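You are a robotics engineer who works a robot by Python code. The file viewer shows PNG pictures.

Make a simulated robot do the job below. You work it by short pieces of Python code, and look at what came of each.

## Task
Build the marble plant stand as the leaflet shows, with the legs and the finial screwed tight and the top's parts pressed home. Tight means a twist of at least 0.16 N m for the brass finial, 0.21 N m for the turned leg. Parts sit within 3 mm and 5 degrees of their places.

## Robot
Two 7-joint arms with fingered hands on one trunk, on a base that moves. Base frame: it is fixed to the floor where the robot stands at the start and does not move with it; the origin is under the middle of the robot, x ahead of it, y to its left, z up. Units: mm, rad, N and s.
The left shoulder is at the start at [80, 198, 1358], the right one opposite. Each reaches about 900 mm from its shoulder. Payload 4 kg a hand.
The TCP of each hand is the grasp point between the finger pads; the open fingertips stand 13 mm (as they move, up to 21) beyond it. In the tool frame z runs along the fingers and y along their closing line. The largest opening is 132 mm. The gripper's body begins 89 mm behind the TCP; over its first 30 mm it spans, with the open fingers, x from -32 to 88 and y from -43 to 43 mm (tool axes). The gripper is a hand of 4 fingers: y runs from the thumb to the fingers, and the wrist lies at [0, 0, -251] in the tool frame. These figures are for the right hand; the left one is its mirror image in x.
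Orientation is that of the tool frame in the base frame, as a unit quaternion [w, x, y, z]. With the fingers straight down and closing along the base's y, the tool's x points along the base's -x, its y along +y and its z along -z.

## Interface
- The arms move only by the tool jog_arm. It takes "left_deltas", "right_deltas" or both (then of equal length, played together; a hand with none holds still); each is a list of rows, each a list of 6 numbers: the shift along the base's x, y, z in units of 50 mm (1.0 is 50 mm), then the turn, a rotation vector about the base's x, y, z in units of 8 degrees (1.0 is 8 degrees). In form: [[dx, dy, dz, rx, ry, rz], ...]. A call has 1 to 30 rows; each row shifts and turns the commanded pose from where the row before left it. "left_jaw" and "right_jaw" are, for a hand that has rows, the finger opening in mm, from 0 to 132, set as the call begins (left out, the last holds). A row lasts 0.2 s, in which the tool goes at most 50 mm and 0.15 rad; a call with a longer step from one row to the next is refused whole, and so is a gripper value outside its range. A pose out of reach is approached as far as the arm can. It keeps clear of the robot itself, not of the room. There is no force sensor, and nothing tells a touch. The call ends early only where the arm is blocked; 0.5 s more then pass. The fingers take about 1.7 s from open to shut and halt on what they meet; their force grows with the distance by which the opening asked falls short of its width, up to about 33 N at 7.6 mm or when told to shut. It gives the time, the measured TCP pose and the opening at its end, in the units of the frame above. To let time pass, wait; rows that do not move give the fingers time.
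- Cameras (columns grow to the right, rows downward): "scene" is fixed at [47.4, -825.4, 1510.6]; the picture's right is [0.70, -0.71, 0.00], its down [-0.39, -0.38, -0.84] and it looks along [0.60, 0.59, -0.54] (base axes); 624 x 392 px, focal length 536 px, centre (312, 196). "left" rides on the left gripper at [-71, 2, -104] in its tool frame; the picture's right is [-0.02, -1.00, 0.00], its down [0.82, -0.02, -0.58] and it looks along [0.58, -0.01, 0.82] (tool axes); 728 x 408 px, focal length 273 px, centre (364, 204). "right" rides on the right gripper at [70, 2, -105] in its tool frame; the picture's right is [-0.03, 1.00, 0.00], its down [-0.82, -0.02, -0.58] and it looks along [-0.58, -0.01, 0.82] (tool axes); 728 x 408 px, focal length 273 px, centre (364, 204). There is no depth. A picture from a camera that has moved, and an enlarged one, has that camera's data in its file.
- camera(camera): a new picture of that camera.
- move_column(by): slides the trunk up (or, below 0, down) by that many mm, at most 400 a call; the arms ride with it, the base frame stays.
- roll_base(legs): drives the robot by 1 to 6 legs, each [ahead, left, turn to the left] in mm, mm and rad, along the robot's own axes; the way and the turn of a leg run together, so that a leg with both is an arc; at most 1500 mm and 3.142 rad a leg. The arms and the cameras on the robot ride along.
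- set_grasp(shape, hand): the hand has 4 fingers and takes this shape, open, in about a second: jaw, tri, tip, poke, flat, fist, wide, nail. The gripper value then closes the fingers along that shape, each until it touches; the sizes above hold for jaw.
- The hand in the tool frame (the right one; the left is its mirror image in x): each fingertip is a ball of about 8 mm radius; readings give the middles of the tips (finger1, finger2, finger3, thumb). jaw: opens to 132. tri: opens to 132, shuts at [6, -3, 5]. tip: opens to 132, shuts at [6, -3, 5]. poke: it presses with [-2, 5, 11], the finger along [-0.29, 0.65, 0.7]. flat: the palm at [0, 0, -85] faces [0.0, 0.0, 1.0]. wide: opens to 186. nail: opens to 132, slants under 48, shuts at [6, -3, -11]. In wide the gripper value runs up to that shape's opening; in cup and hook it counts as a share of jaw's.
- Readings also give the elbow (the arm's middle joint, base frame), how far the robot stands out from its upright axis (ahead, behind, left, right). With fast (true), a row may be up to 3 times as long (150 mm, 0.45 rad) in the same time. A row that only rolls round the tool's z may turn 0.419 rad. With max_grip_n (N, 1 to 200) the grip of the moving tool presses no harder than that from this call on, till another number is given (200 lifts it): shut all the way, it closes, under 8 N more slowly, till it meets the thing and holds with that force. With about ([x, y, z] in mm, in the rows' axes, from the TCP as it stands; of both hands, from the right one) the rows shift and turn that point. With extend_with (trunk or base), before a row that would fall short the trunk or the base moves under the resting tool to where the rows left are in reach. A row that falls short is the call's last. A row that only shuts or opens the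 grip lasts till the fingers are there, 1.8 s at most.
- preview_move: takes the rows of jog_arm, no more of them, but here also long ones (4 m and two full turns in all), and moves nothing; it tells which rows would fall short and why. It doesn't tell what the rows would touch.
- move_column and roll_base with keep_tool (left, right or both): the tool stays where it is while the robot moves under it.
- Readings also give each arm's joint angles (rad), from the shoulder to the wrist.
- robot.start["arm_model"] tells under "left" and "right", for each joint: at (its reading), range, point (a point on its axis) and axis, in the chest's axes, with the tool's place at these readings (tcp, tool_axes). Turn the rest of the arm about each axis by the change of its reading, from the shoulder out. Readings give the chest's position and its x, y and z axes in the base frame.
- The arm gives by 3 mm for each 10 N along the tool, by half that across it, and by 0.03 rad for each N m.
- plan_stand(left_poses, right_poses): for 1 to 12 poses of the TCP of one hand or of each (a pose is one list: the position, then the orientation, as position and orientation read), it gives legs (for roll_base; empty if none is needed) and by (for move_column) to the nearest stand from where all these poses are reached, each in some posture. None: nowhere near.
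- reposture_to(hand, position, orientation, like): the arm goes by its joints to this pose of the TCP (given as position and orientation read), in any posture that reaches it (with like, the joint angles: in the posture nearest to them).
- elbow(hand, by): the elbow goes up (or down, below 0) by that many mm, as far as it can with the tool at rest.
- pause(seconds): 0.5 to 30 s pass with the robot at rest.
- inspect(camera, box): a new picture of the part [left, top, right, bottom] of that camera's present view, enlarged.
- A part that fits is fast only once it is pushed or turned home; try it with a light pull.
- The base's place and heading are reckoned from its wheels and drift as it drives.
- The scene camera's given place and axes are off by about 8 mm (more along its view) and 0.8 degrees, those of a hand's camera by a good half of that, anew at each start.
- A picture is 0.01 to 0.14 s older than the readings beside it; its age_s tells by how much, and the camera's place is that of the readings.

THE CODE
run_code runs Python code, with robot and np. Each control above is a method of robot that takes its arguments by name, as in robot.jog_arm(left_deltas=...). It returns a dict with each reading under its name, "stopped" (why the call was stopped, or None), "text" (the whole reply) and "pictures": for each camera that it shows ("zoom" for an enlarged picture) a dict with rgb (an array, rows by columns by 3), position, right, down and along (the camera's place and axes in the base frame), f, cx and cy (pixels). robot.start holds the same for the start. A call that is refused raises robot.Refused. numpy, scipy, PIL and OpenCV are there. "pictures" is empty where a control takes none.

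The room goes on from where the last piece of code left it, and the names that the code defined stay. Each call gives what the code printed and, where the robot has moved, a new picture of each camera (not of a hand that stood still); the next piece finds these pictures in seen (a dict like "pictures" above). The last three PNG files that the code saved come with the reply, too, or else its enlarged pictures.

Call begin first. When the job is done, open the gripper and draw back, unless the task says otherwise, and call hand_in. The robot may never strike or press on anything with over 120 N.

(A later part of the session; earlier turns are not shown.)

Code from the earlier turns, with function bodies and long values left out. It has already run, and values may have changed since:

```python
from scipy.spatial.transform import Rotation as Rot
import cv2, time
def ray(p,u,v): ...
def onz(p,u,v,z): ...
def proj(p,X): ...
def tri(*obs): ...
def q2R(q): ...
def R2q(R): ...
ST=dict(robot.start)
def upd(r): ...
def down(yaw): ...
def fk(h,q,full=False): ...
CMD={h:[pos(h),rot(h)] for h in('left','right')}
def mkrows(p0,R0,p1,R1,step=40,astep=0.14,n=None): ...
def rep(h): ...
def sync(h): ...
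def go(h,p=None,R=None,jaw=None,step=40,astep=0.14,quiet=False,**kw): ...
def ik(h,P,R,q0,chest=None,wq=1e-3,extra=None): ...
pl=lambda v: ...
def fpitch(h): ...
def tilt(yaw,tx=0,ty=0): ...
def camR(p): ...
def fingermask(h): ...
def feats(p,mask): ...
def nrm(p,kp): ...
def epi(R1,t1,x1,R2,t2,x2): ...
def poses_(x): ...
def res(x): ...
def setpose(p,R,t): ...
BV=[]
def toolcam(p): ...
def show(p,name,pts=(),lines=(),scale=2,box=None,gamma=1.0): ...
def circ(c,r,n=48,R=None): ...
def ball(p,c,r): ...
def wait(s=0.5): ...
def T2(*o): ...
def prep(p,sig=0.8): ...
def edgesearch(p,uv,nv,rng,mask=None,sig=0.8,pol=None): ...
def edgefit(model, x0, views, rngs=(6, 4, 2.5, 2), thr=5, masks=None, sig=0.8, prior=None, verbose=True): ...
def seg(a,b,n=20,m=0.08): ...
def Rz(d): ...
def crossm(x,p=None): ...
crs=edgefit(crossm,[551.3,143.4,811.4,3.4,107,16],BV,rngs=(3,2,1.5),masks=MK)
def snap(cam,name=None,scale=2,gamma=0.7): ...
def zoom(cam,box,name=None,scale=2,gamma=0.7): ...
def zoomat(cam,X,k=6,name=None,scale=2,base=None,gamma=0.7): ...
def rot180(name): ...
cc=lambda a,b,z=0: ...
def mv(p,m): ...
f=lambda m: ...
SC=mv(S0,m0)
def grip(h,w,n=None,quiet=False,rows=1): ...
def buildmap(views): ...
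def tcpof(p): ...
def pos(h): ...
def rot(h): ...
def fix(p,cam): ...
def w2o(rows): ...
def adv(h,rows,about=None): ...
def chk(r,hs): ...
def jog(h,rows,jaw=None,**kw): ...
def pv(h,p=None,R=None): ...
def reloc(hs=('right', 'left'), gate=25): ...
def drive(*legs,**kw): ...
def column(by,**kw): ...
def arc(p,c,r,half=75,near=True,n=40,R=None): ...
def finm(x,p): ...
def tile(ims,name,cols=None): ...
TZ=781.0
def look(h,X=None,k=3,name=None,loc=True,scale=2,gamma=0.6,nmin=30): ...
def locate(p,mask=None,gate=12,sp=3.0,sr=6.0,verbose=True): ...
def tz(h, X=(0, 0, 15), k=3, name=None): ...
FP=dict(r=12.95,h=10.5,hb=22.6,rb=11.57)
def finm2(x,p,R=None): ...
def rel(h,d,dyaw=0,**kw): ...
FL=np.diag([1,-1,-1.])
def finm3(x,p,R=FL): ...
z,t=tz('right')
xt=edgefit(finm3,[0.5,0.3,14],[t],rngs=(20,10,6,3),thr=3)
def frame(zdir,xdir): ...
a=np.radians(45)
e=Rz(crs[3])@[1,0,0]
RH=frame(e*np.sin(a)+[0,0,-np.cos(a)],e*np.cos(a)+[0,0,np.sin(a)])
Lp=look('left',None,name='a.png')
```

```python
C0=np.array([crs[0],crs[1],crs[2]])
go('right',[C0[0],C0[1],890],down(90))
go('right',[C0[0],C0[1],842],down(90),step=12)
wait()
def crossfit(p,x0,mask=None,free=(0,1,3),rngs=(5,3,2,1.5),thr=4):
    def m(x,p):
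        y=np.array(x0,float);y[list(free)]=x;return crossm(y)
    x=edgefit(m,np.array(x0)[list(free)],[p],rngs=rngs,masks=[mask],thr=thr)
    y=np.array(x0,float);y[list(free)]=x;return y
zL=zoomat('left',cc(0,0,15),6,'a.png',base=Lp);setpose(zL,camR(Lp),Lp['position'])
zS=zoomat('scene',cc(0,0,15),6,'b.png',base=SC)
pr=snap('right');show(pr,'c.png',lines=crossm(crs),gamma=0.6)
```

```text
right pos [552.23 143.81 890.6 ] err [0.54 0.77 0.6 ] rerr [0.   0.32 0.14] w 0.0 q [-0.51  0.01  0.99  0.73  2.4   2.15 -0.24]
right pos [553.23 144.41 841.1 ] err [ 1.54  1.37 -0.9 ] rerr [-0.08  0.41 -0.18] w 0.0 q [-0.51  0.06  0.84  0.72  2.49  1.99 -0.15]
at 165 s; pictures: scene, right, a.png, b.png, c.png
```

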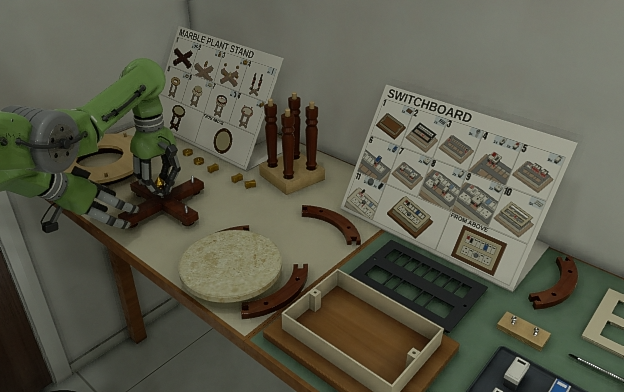

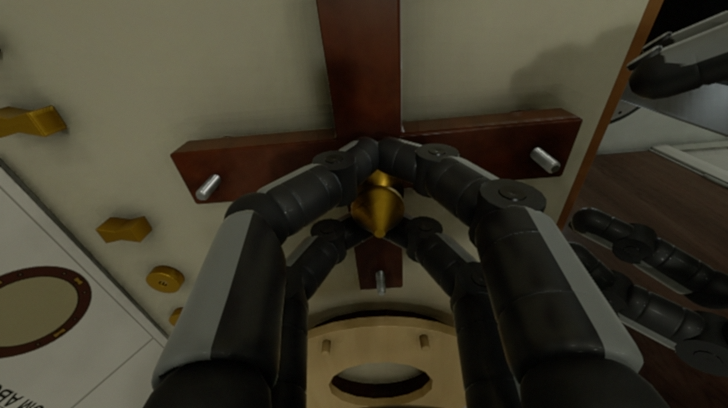

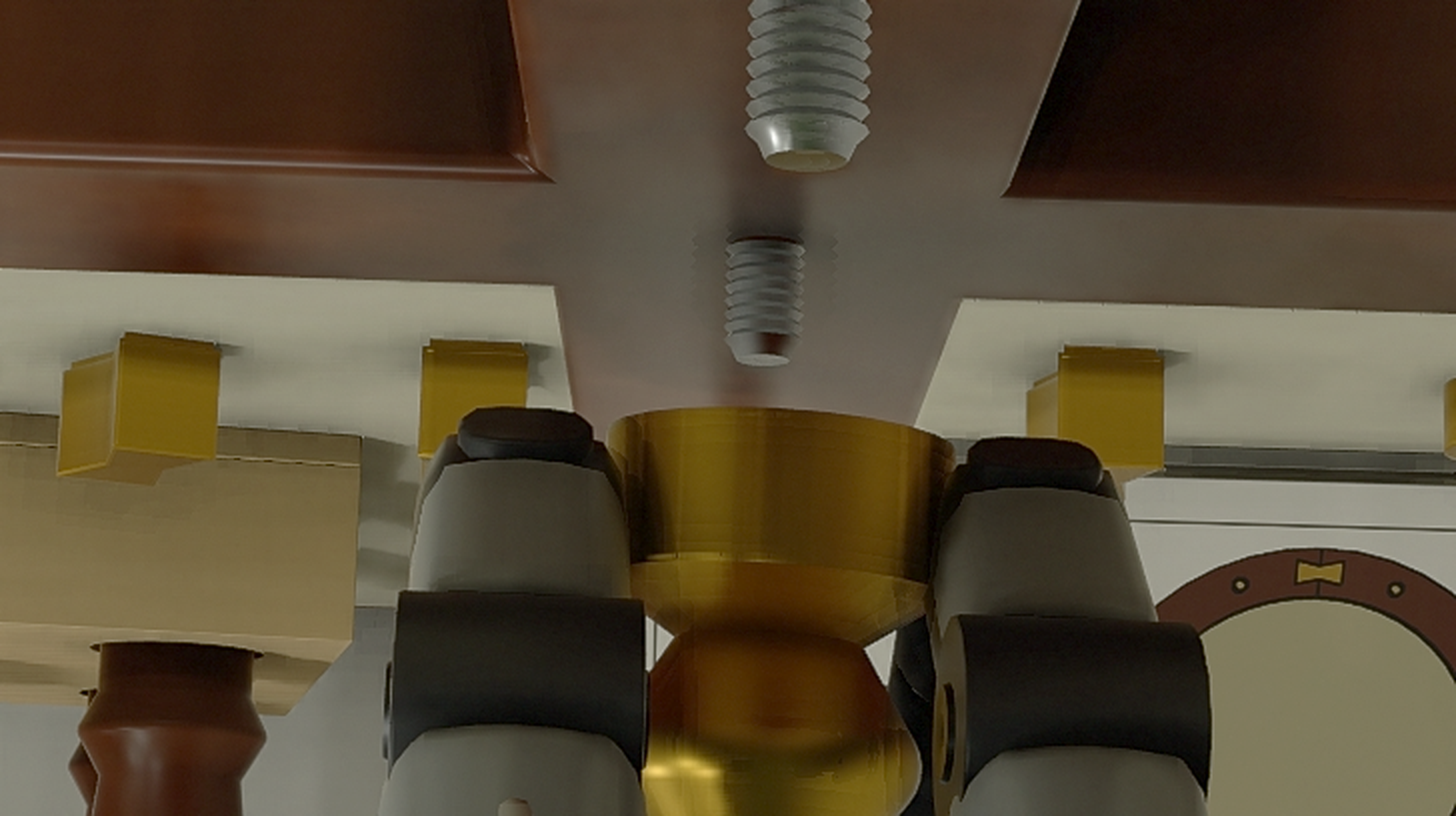

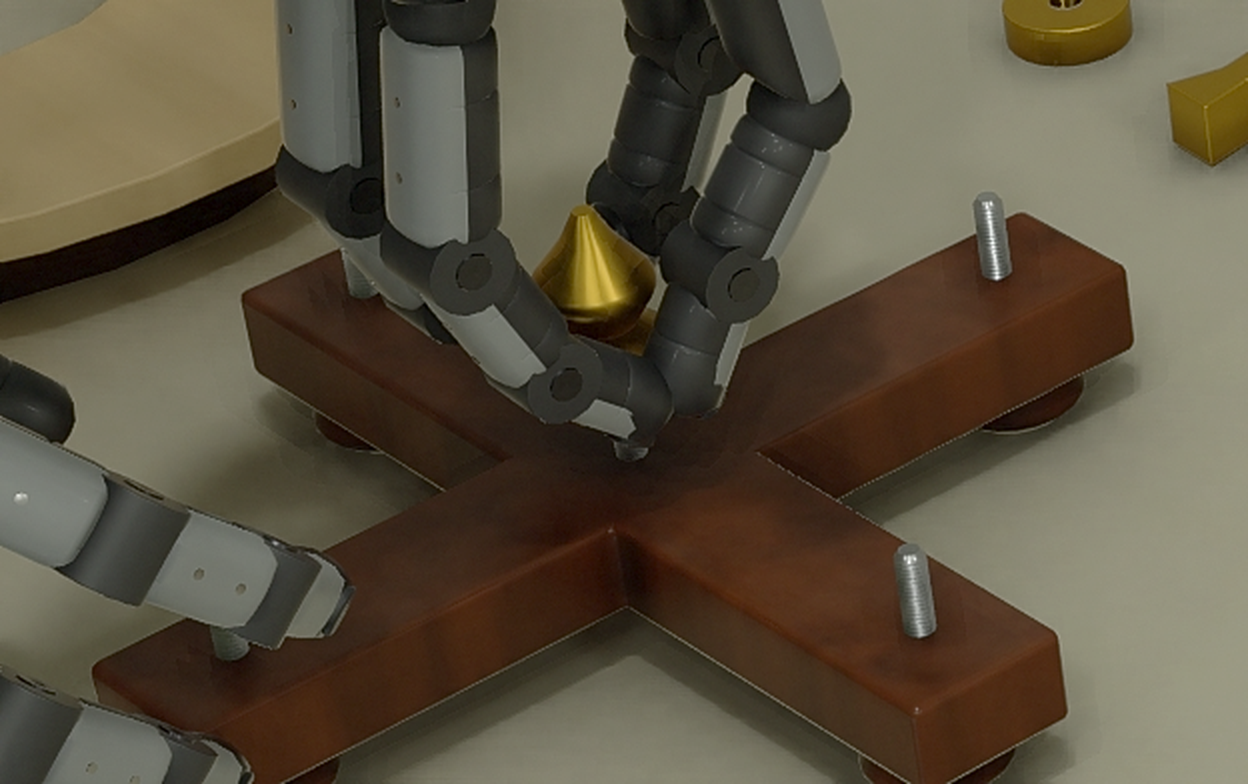

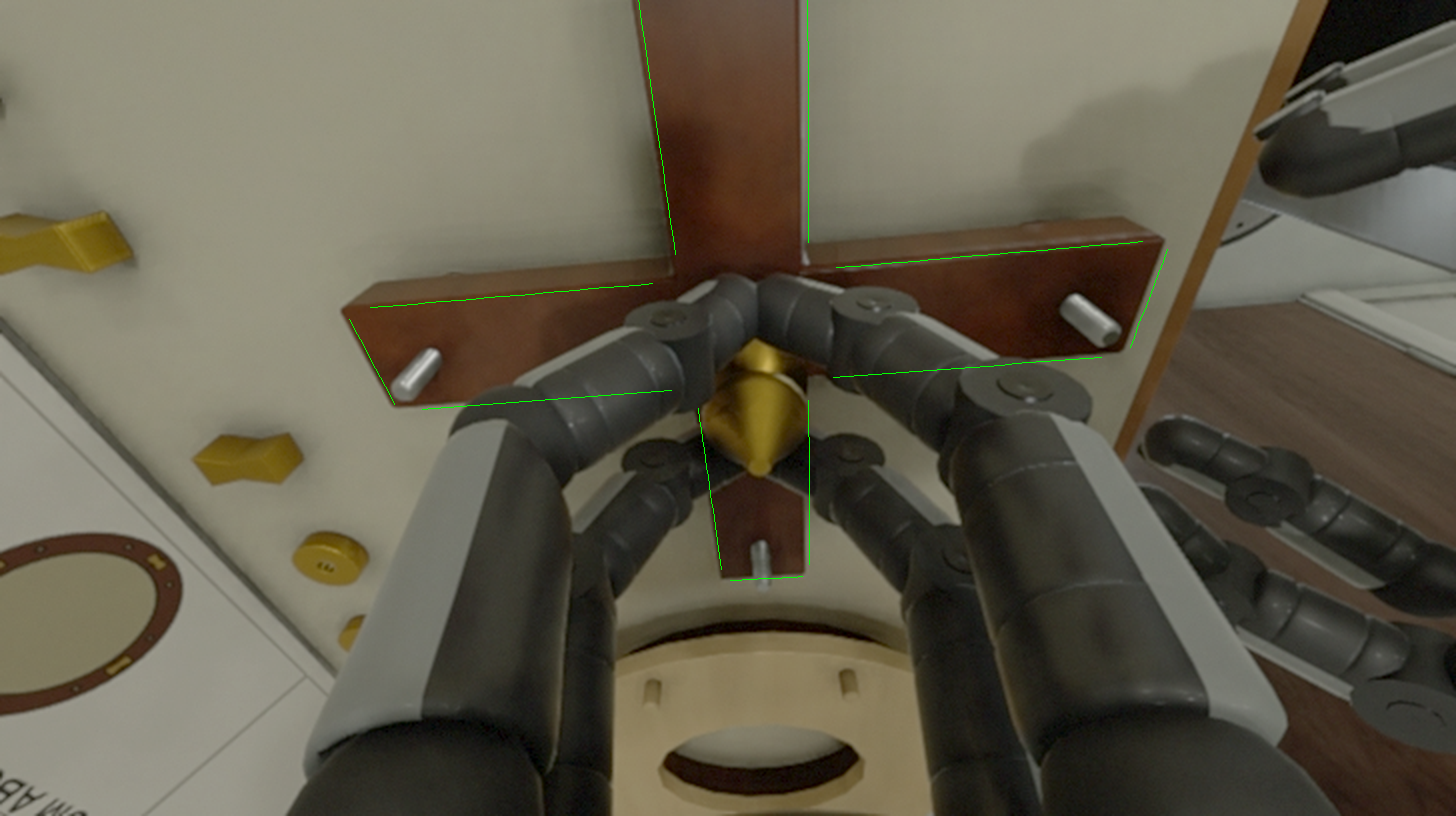

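```python
def darkmask(p,grow=7):
    a=cv2.GaussianBlur(p['rgb'],(0,0),1.5).astype(float)
    m=((a.max(2)-a.min(2))<0.16*a.max(2)+2)&(a.max(2)<60)
    return 1-cv2.dilate(cv2.morphologyEx(m.astype(np.uint8),cv2.MORPH_OPEN,np.ones((5,5),np.uint8)),np.ones((grow,grow),np.uint8))
def studm(y,k,p,h=18.4,r=2.75,z0=2,z1=None):
    c=np.array(y[:3])+(Rz(y[3]+90*k)@[87.7,0,0] if k is not None else 0)
    d=c-p['position'];n=np.array([-d[1],d[0],0]);n/=np.linalg.norm(n);z1=h-2 if z1 is None else z1
    return [seg(c+s*r*n+[0,0,z0],c+s*r*n+[0,0,z1],14,0) for s in(-1,1)]
def crossvis(y,p):
    # silhouette edges: top edge where the side faces away, bottom edge where it faces the camera
    L,w=y[4],y[5];out=[]
    for k in range(4):
        R=Rz(y[3]+90*k);P=[np.array(y[:3])+R@np.array(a) for a in([w,-w,0],[L,-w,0],[L,w,0],[w,w,0])]
        for a,b,n in((0,1,20),(1,2,10),(2,3,20)):
            nrm_=np.cross(P[b]-P[a],[0,0,1]);face=(p['position']-P[a])@nrm_>0
            dz=np.array([0,0,-20.]) if face else np.zeros(3)
            out.append(seg(P[a]+dz,P[b]+dz,n,0.15))
    return out
mk=darkmask(pr)
y=edgefit(lambda x,p:crossvis(np.r_[x[:4],crs[4:]],p),crs[:4],[pr],rngs=(5,3,2,1.5),masks=[mk],thr=6)
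y=np.r_[y,crs[4:]]
show(pr,'c.png',lines=crossvis(y,pr)+sum([studm(y,k,pr) for k in range(4)],[]),gamma=0.6)
tp,tR=tcpof(pr);print('cross-tcp',y[:3]-tp,'finial',tR.apply([0.4,0.25,14]))
```

```text
fit [553.05 143.15 810.53   3.59] n 114 med 0.24
cross-tcp [  1.06  -0.19 -30.7 ] finial [ -0.29  -0.4  -14.  ]
at 165 s; pictures: c.png
```

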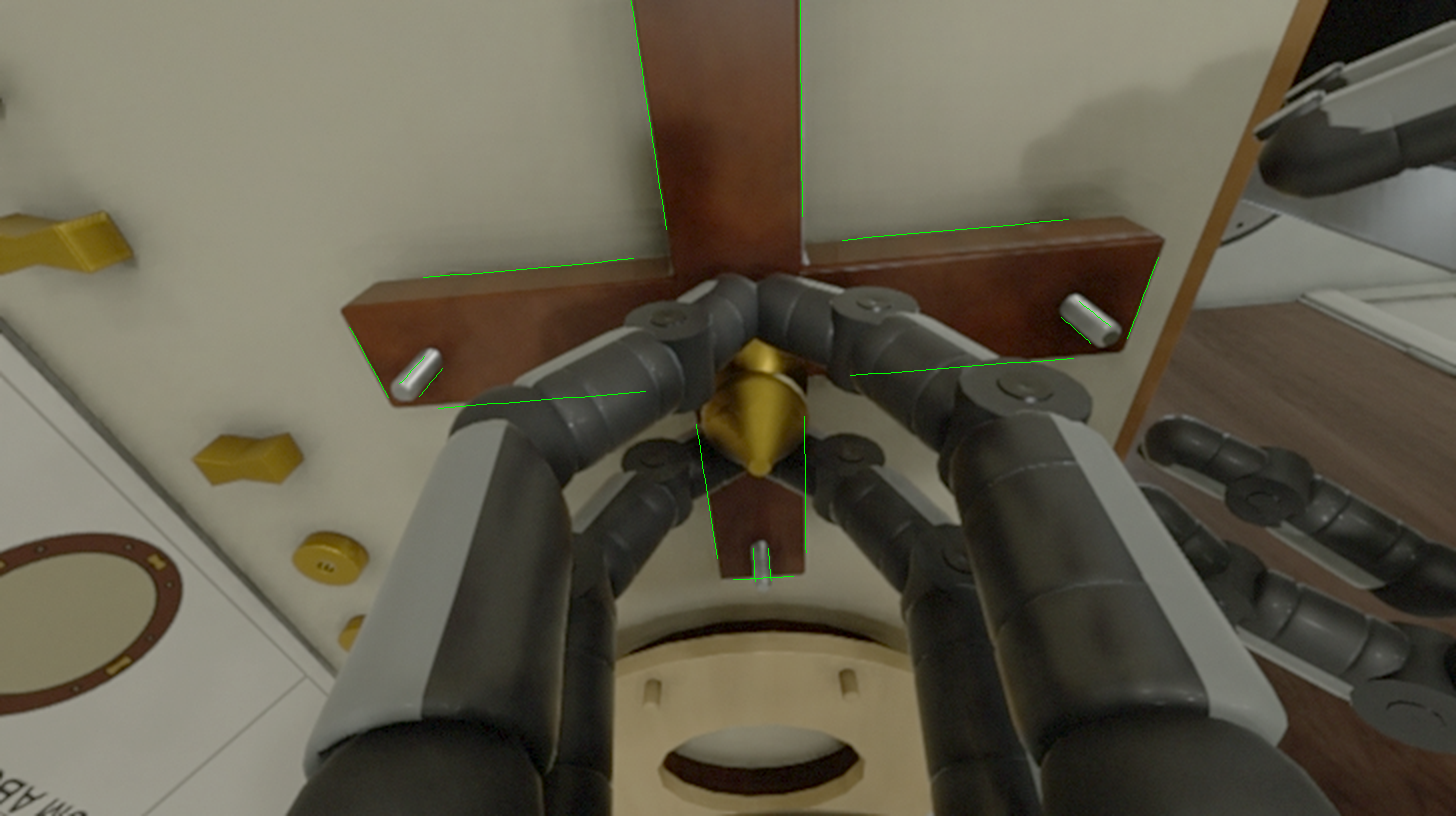

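```python
rel('right',[1.3,-1.6,-4],step=3)
def lz(X,k=6,name=None,cam='left',gamma=0.6,flip=True):
    b=snap(cam);z=zoomat(cam,X,k,base=b)
    if name:
        im=show(z,None,gamma=gamma);(im.rotate(180) if flip and cam!='scene' else im).save(name)
    return z
zL=lz(cc(0,0,12),6,'a.png')
pr=snap('right');mk=darkmask(pr)
y=edgefit(lambda x,p:crossvis(np.r_[x[:4],106,16.3],p),crs[:4],[pr],rngs=(5,3,2,1.5),masks=[mk],thr=6)
y=np.r_[y,106,16.3]
show(pr,'c.png',lines=crossvis(y,pr)+sum([studm(y,k,pr) for k in range(4)],[]),gamma=0.6)
tp,tR=tcpof(pr);print('cross-tcp',y[:3]-tp,'finial',tR.apply([0.,0.25,14]))
```

```text
right pos [553.93 142.81 837.4 ] err [ 0.94  1.37 -0.6 ] rerr [-0.08  0.41 -0.18] w 0.0 q [-0.5   0.07  0.83  0.72  2.5   1.97 -0.14]
fit [553.84 141.7  812.14   3.44] n 122 med 0.24
cross-tcp [ -0.29   0.01 -25.42] finial [ -0.31   0.01 -14.  ]
at 165 s; pictures: scene, right, a.png, c.png
```

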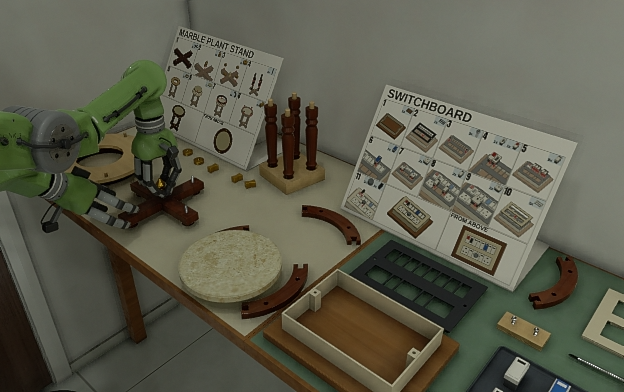

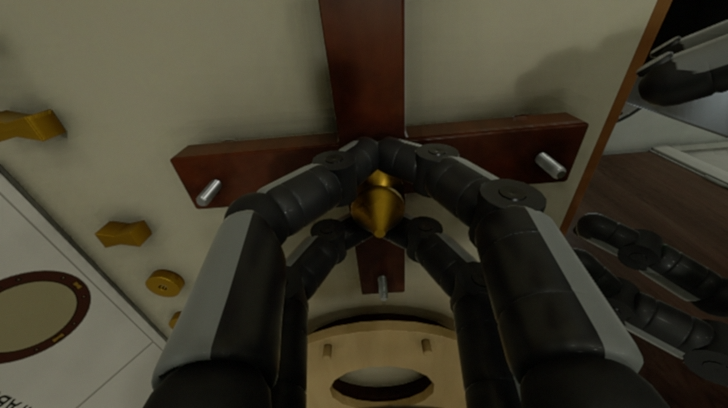

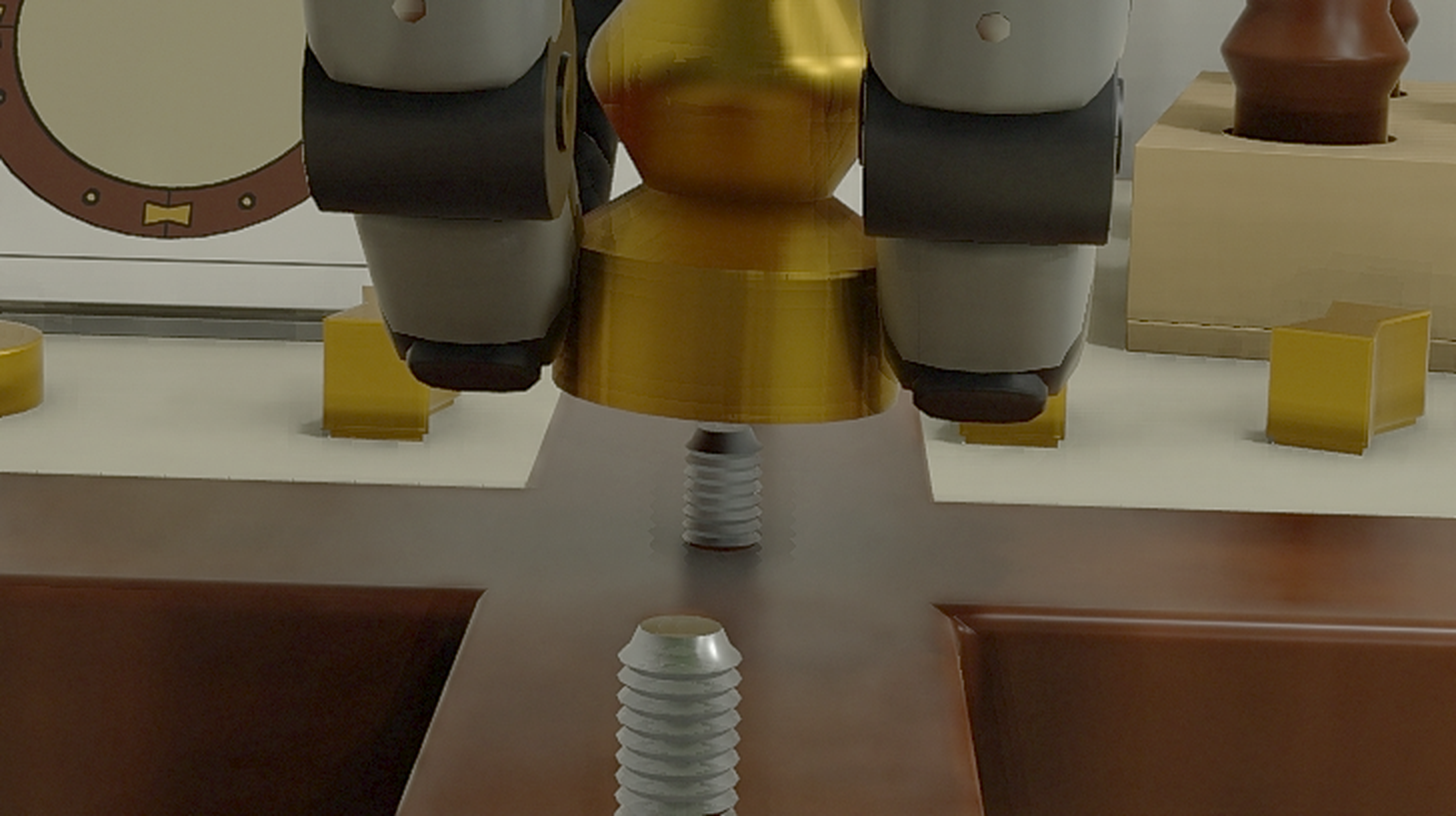

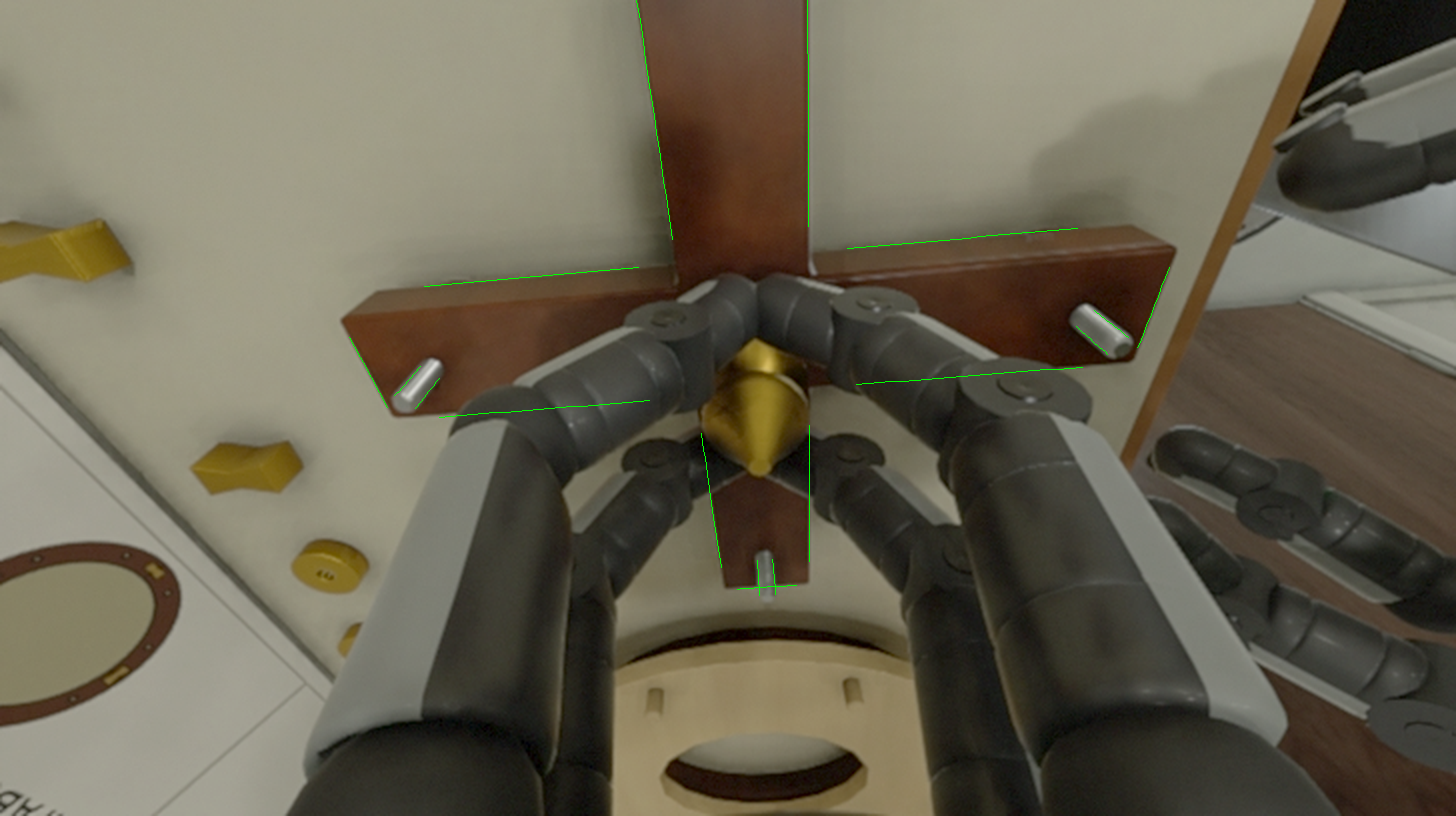

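```python
crs[4],crs[5]=106,16.3;crs[2]=811.5
ims=[]
for dz in (-2.5,-1.5,-1.5):
    rel('right',[0,0,dz],step=1)
    z=lz(cc(0,0,12),6);ims.append(show(z,None,gamma=0.6,box=(214,104,514,344),scale=1.6).rotate(180))
tile(ims,'a.png')
```

```text
right pos [553.13 142.11 835.  ] err [ 0.14  0.67 -0.5 ] rerr [-0.08  0.24 -0.18] w 0.0 q [-0.5   0.07  0.82  0.72  2.5   1.96 -0.14]
right pos [554.73 142.91 835.6 ] err [1.74 1.47 1.6 ] rerr [-0.08  0.24 -0.18] w 0.0 q [-0.5   0.07  0.81  0.72  2.5   1.96 -0.14]
right pos [554.53 142.61 831.3 ] err [ 1.54  1.17 -1.2 ] rerr [-0.08  0.24 -0.18] w 0.0 q [-0.5   0.07  0.81  0.72  2.5   1.96 -0.13]
at 168 s; pictures: scene, right, a.png
```

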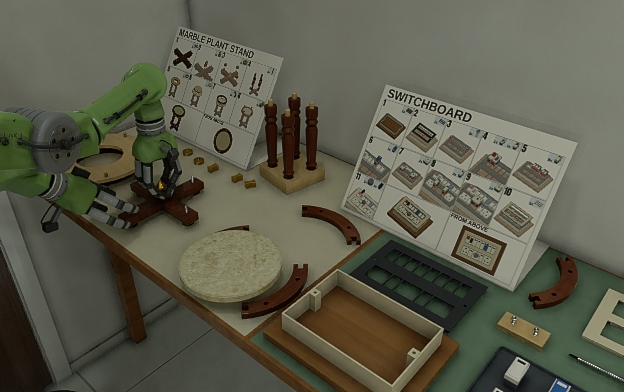

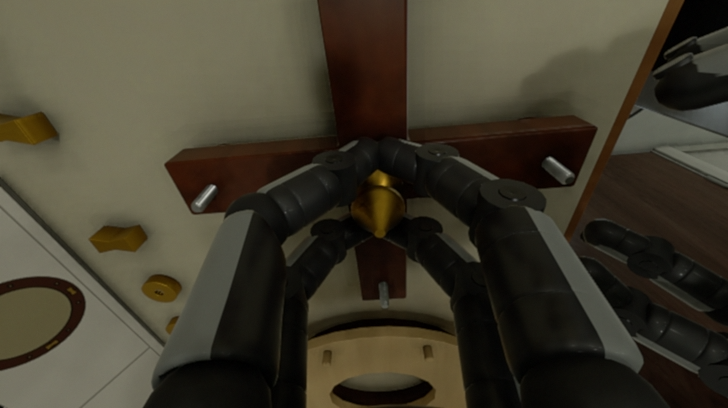

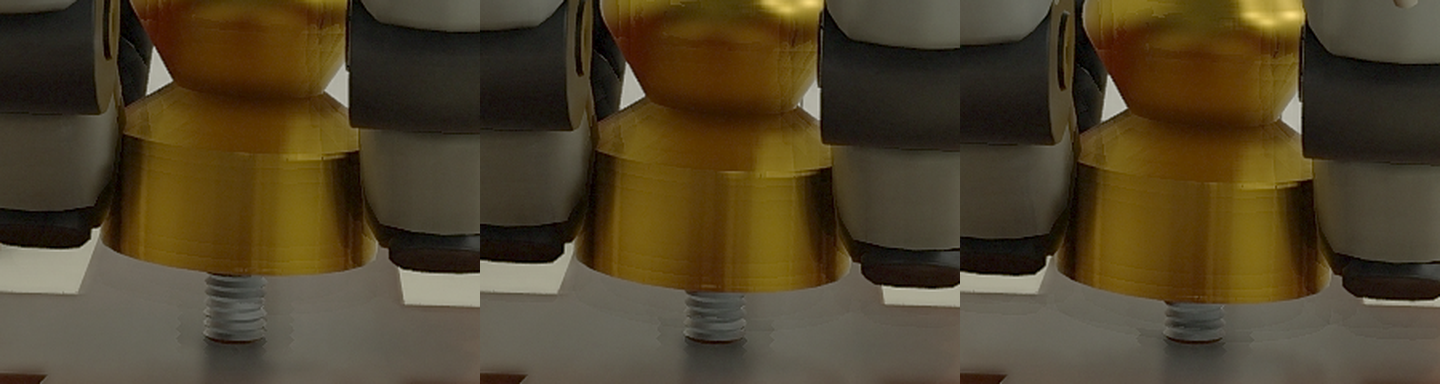

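```python
def roll(h,deg,dz=0,jaw=None,per=20,**kw):
    # turn about the tool's own z; deg>0 is clockwise seen from above for a hand pointing down
    n=max(1,int(np.ceil(abs(deg)/per)));ax=CMD[h][1].apply([0,0,1])
    rows=[list(np.r_[0,0,dz/n/50,ax*deg/n/8]) for _ in range(n)]
    return jog(h,rows,jaw,**kw)
def crop(z): return show(z,None,gamma=0.6,box=(214,104,514,344),scale=1.6).rotate(180)
ims=[]
rel('right',[0,0,-1.5],step=1);ims.append(crop(lz(cc(0,0,12),6)))
roll('right',90,per=8);rep('right');ims.append(crop(lz(cc(0,0,12),6)))
roll('right',90,per=8);rep('right');ims.append(crop(lz(cc(0,0,12),6)))
tile(ims,'a.png');print(ST['text'])
```

```text
right pos [553.83 143.21 830.7 ] err [ 0.84  1.77 -0.3 ] rerr [-0.08  0.24 -0.18] w 0.0 q [-0.5   0.08  0.8   0.72  2.51  1.95 -0.13]
right pos [553.23 143.01 830.8 ] err [ 0.24  1.57 -0.2 ] rerr [ 0.23 -0.    0.09] w 0.0 q [-0.5   0.12  0.64  0.88  2.48  2.01  1.4 ]
right pos [553.13 143.41 830.5 ] err [ 0.14  1.97 -0.5 ] rerr [0.08 0.08 0.14] w 0.0 q [-0.5   0.19  0.46  1.03  2.44  2.07  2.94]
time_s: 174.4
left_position: [442.8, 133.1, 842.1]
left_orientation: [-0.011, 0.923, 0.027, 0.383]
left_width: 69.7
left_shape: jaw
left_fingertips: [[-17.8, 42.1, 4.6], [17.5, 41.9, 4.8], [18.2, -42.3, 5.1], [-17.2, -43.2, 5.3]]
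left_joint angles: [-1.0, -0.541, 0.356, 1.789, 2.002, 1.473, 2.318]
left_elbow: [97.1, 379.0, 1042.7]
right_position: [554.2, 143.0, 830.5]
right_orientation: [-0.001, 0.706, 0.708, 0.0]
right_width: 0.0
right_shape: jaw
right_fingertips: [[17.6, 4.4, 4.6], [-17.8, 4.3, 4.7], [-18.6, -2.2, 4.5], [18.2, -3.2, 5.6]]
right_joint angles: [-0.503, 0.188, 0.464, 1.031, 2.442, 2.072, 2.939]
right_elbow: [284.0, -7.3, 1083.5]
right joints allow a turn about the tool's z of: [0.0, -6.109]
trunk travel left (down, up): [-768.0, 72.0]
robot x, y, heading: [59.7, 113.8, 0.0]
stands out: [541.0, 275.0, 356.0, 289.0]
chest position: [63.8, 113.4, 1360.4]
chest axes: [[1.0, 0.0007, -0.0016], [-0.0007, 1.0, -0.0007], [0.0016, 0.0007, 1.0]]
at 174 s; pictures: scene, right, a.png
```

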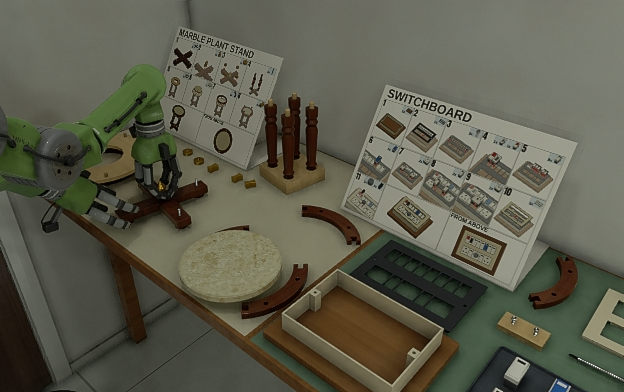

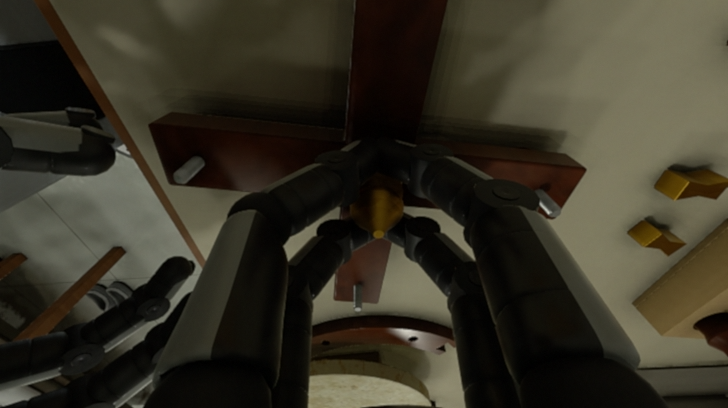

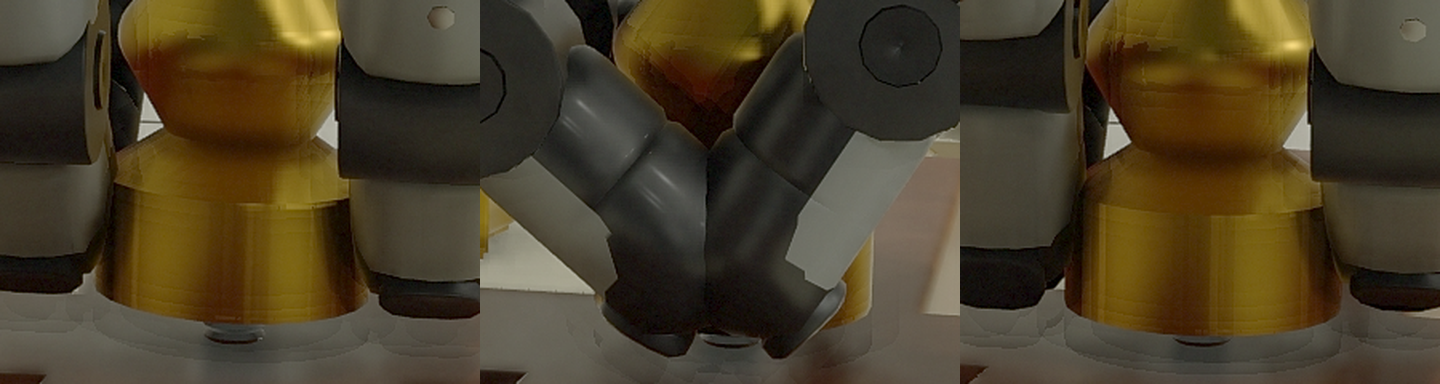

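```python
def fitcross_scene(y0,name=None,rngs=(10,6,4,2.5,2)):
    z=zoomat('scene',np.array(y0[:3])+[0,0,0],5,base=SC)
    a=z['rgb'].astype(float);red=((a[...,0]>1.5*a[...,1])&(a[...,0]>15)).astype(np.uint8)
    mk=cv2.dilate(red,np.ones((25,25),np.uint8))*darkmask(z,9)
    y=edgefit(lambda x,p:crossvis(np.r_[x[0],x[1],y0[2],x[2],106,16.3],p),[y0[0],y0[1],y0[3]],[z],rngs=rngs,masks=[mk],thr=6)
    y=np.r_[y[0],y[1],y0[2],y[2],106,16.3]
    if name: show(z,name,lines=crossvis(y,z),gamma=0.6)
    return y
y=crs.copy();y[3]=-7
y=fitcross_scene(y,'a.png',rngs=(16,10,6,4,2.5,2))
pl_=snap('left')
yl=edgefit(lambda x,p:crossvis(np.r_[x[:3],y[3:]],p),y[:3],[pl_],rngs=(6,4,2,1.5),masks=[darkmask(pl_)],thr=6)
show(pl_,'b.png',lines=crossvis(np.r_[yl,y[3:]],pl_),gamma=0.6)
```

```text
fit [551.22 142.89  -7.36] n 119 med 0.47
fit [553.48 143.2  811.97] n 108 med 0.26
at 174 s; pictures: a.png, b.png
```

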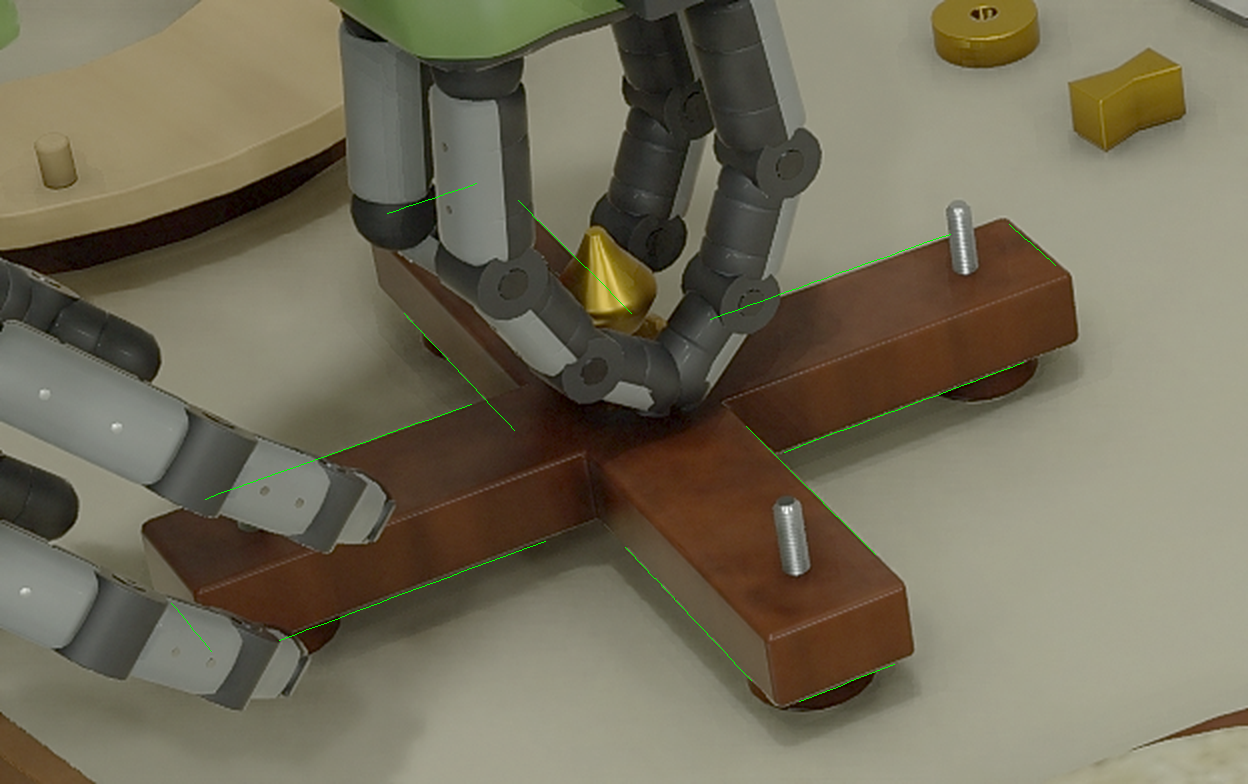

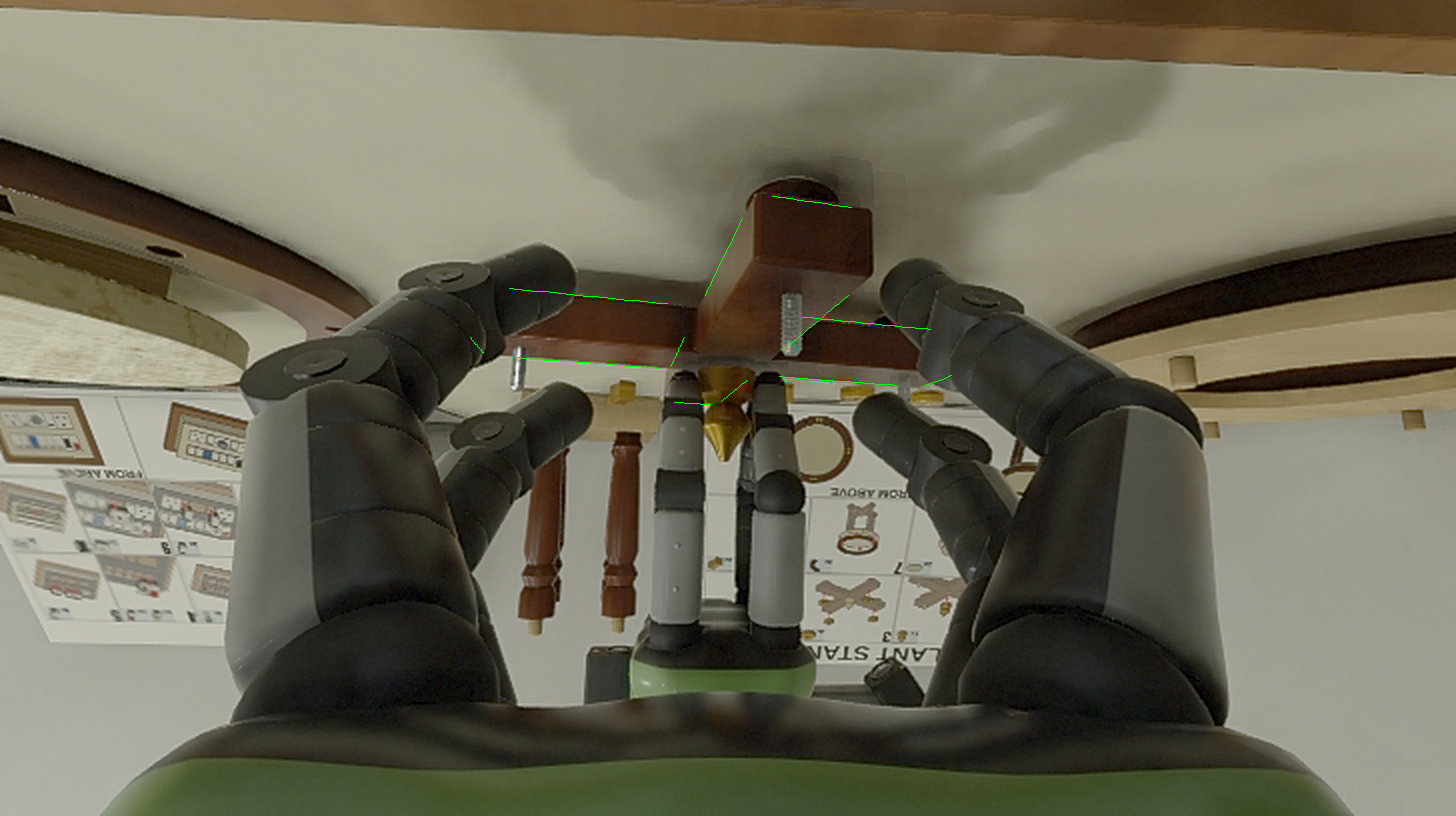

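```python
grip('right',24)
crs[:4]=[552.3,143,811.5,-7.4]
def holdR(yaw,tiltdeg=45):
    a=np.radians(tiltdeg);e=Rz(yaw)@[1,0,0]
    return frame(e*np.sin(a)+[0,0,-np.cos(a)],e*np.cos(a)+[0,0,np.sin(a)])
sync('left')
RH=holdR(-3)
tipw=cc(-94,0,-10);P=tipw-RH.apply([-18,0,5])
go('left',P+[-10,0,25],RH,step=10)
go('left',P,RH,step=8)
pl_=snap('left')
yl=edgefit(lambda x,p:crossvis(np.r_[x[:4],crs[4:]],p),crs[:4],[pl_],rngs=(6,4,2,1.5),masks=[darkmask(pl_)],thr=6,prior=lambda x:[(x[3]-crs[3])*10,(x[0]-crs[0])*2])
yl=np.r_[yl,crs[4:]]
show(pl_,'b.png',lines=crossvis(yl,pl_),gamma=0.6)
tp,tR=tcpof(pl_);print('pinch in cross frame',Rz(yl[3]).T@(tp+tR.apply([-18,0,5])-yl[:3]))
y=fitcross_scene(crs,'a.png')
```

```text
right w 24.2 [[18.3, 20.3, 5.6], [-18.1, 19.8, 4.9], [-18.2, -20.9, 5.0], [19.0, -19.7, 5.3]]
left pos [457.04 156.14 841.  ] err [-1.23  1.52 -1.76] rerr [-0.04  0.33  0.11] w 69.7 q [-0.81 -0.61  0.35  1.87  2.2   1.26  2.13]
left pos [467.74 157.34 817.8 ] err [-0.52  2.71  0.04] rerr [0.02 0.18 0.26] w 69.7 q [-0.77 -0.56  0.31  1.8   2.23  1.17  2.16]
fit [550.07 144.71 811.28  -7.38] n 122 med 0.37
pinch in cross frame [-92.54   1.72  -9.98]
fit [550.1  143.59  -9.23] n 103 med 0.37
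at 178 s; pictures: scene, right, left, b.png, a.png
```

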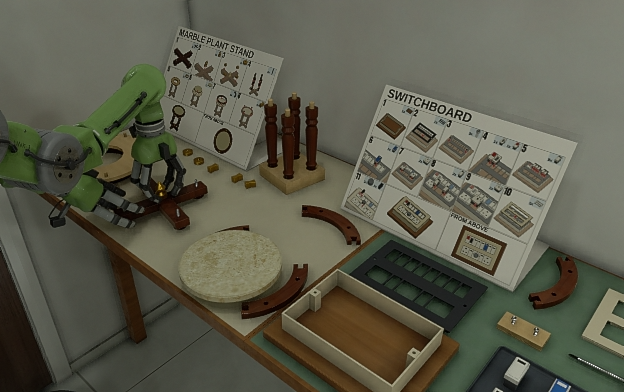

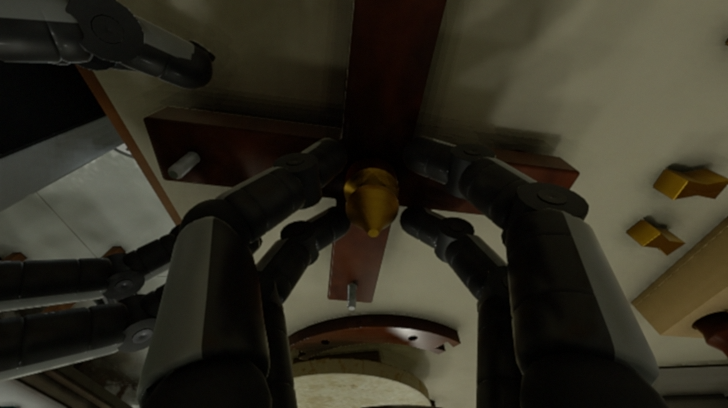

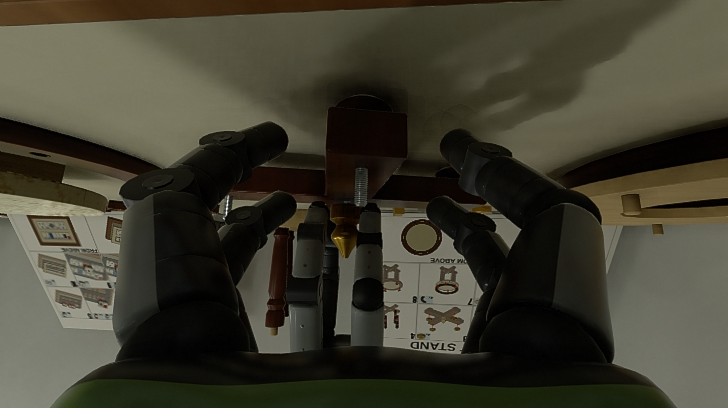

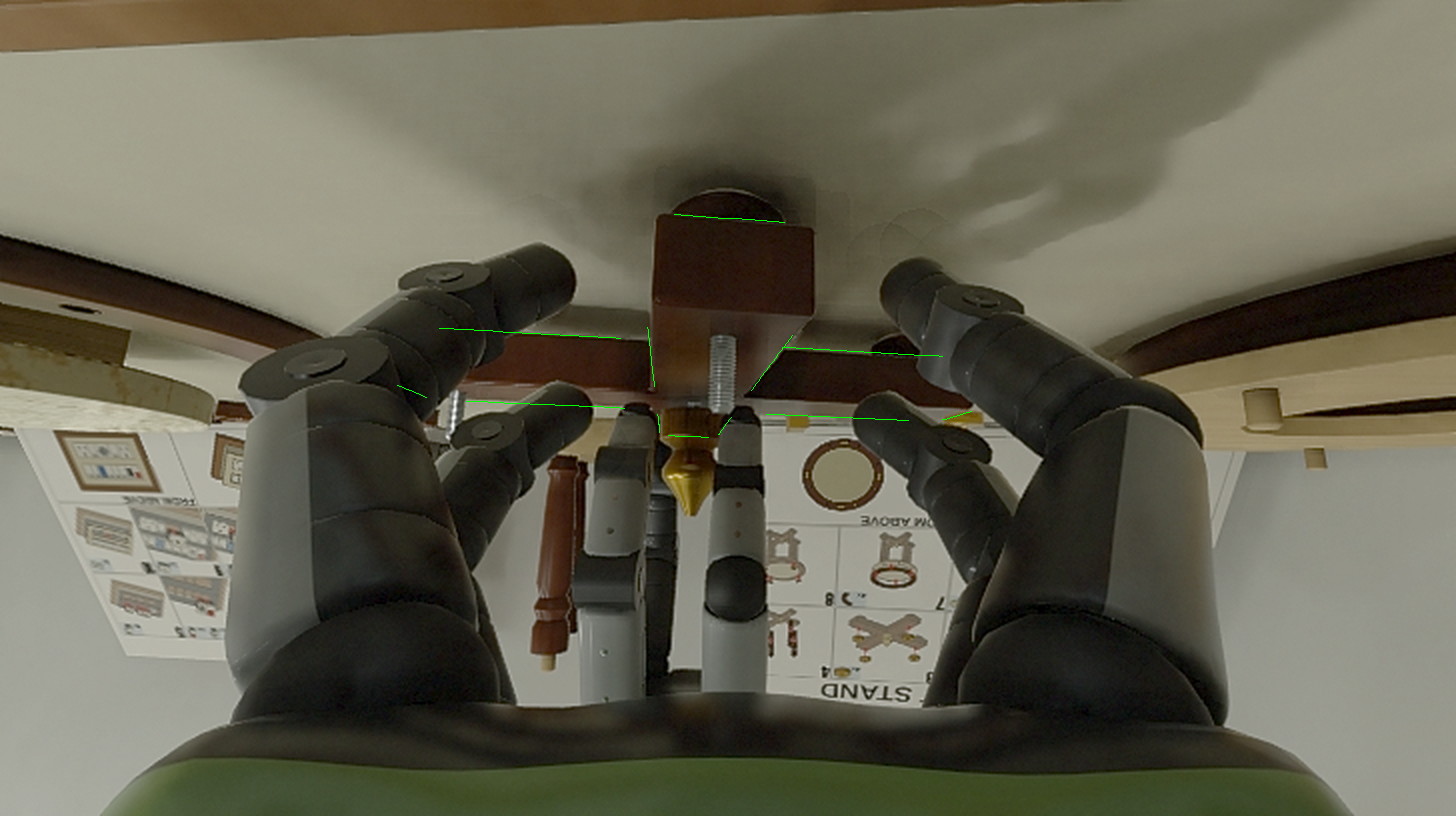

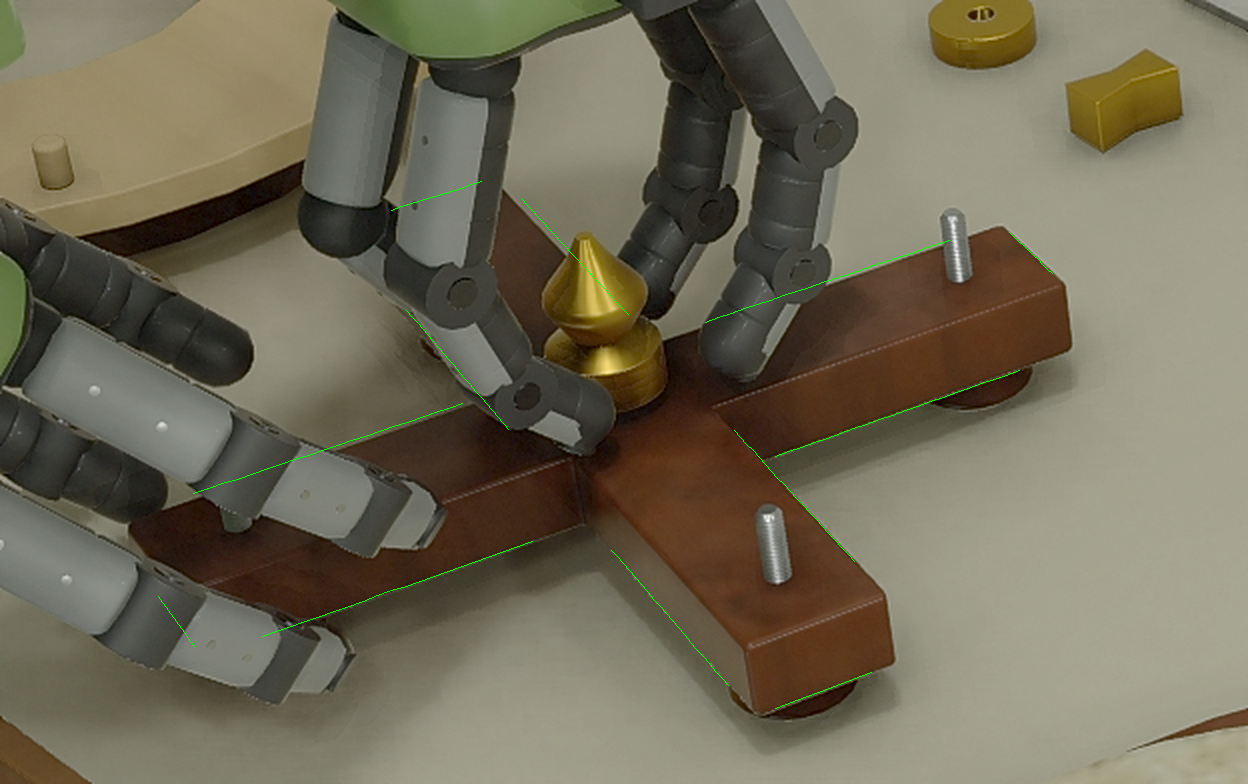

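```python
grip('left',26,n=15)
crs=fitcross_scene(y)
rel('right',[0,0,3],quiet=True)
roll('right',-330);rep('right')
def centre_on_cross(h,k=None,name=None,verbose=True):
    p=snap(h);mk=darkmask(p)
    y=edgefit(lambda x,p:crossvis(np.r_[x[:4],106,16.3],p),crs[:4],[p],rngs=(6,4,2.5,1.5),masks=[mk],thr=5,verbose=verbose,prior=lambda x:(x[:4]-crs[:4])*[.3,.3,.7,2])
    y=np.r_[y,106,16.3];tp,tR=tcpof(p)
    if name: show(p,name,lines=crossvis(y,p),gamma=0.6)
    t=y[:3]+(0 if k is None else Rz(y[3]+90*k)@[87.7,0,0])
    return t-tp
d=centre_on_cross('right',name='b.png');print(d)
lz(cc(0,0,8),6,'a.png');
```

```text
left w 25.0 [[-18.2, 22.4, 5.1], [17.7, 7.0, -0.1], [18.0, -7.3, 0.0], [-18.5, -21.9, 4.7]]
fit [549.31 142.72  -8.64] n 115 med 0.44
right pos [552.43 143.31 833.2 ] err [-0.56  1.87 -0.8 ] rerr [-0.26 -0.02  0.24] w 24.5 q [-0.51  0.03  0.99  0.51  2.55  1.86 -2.7 ]
fit [550.33 141.   811.03  -8.59] n 101 med 0.21
[ -2.87  -1.09 -23.52]
at 184 s; pictures: scene, right, left, b.png, a.png
```

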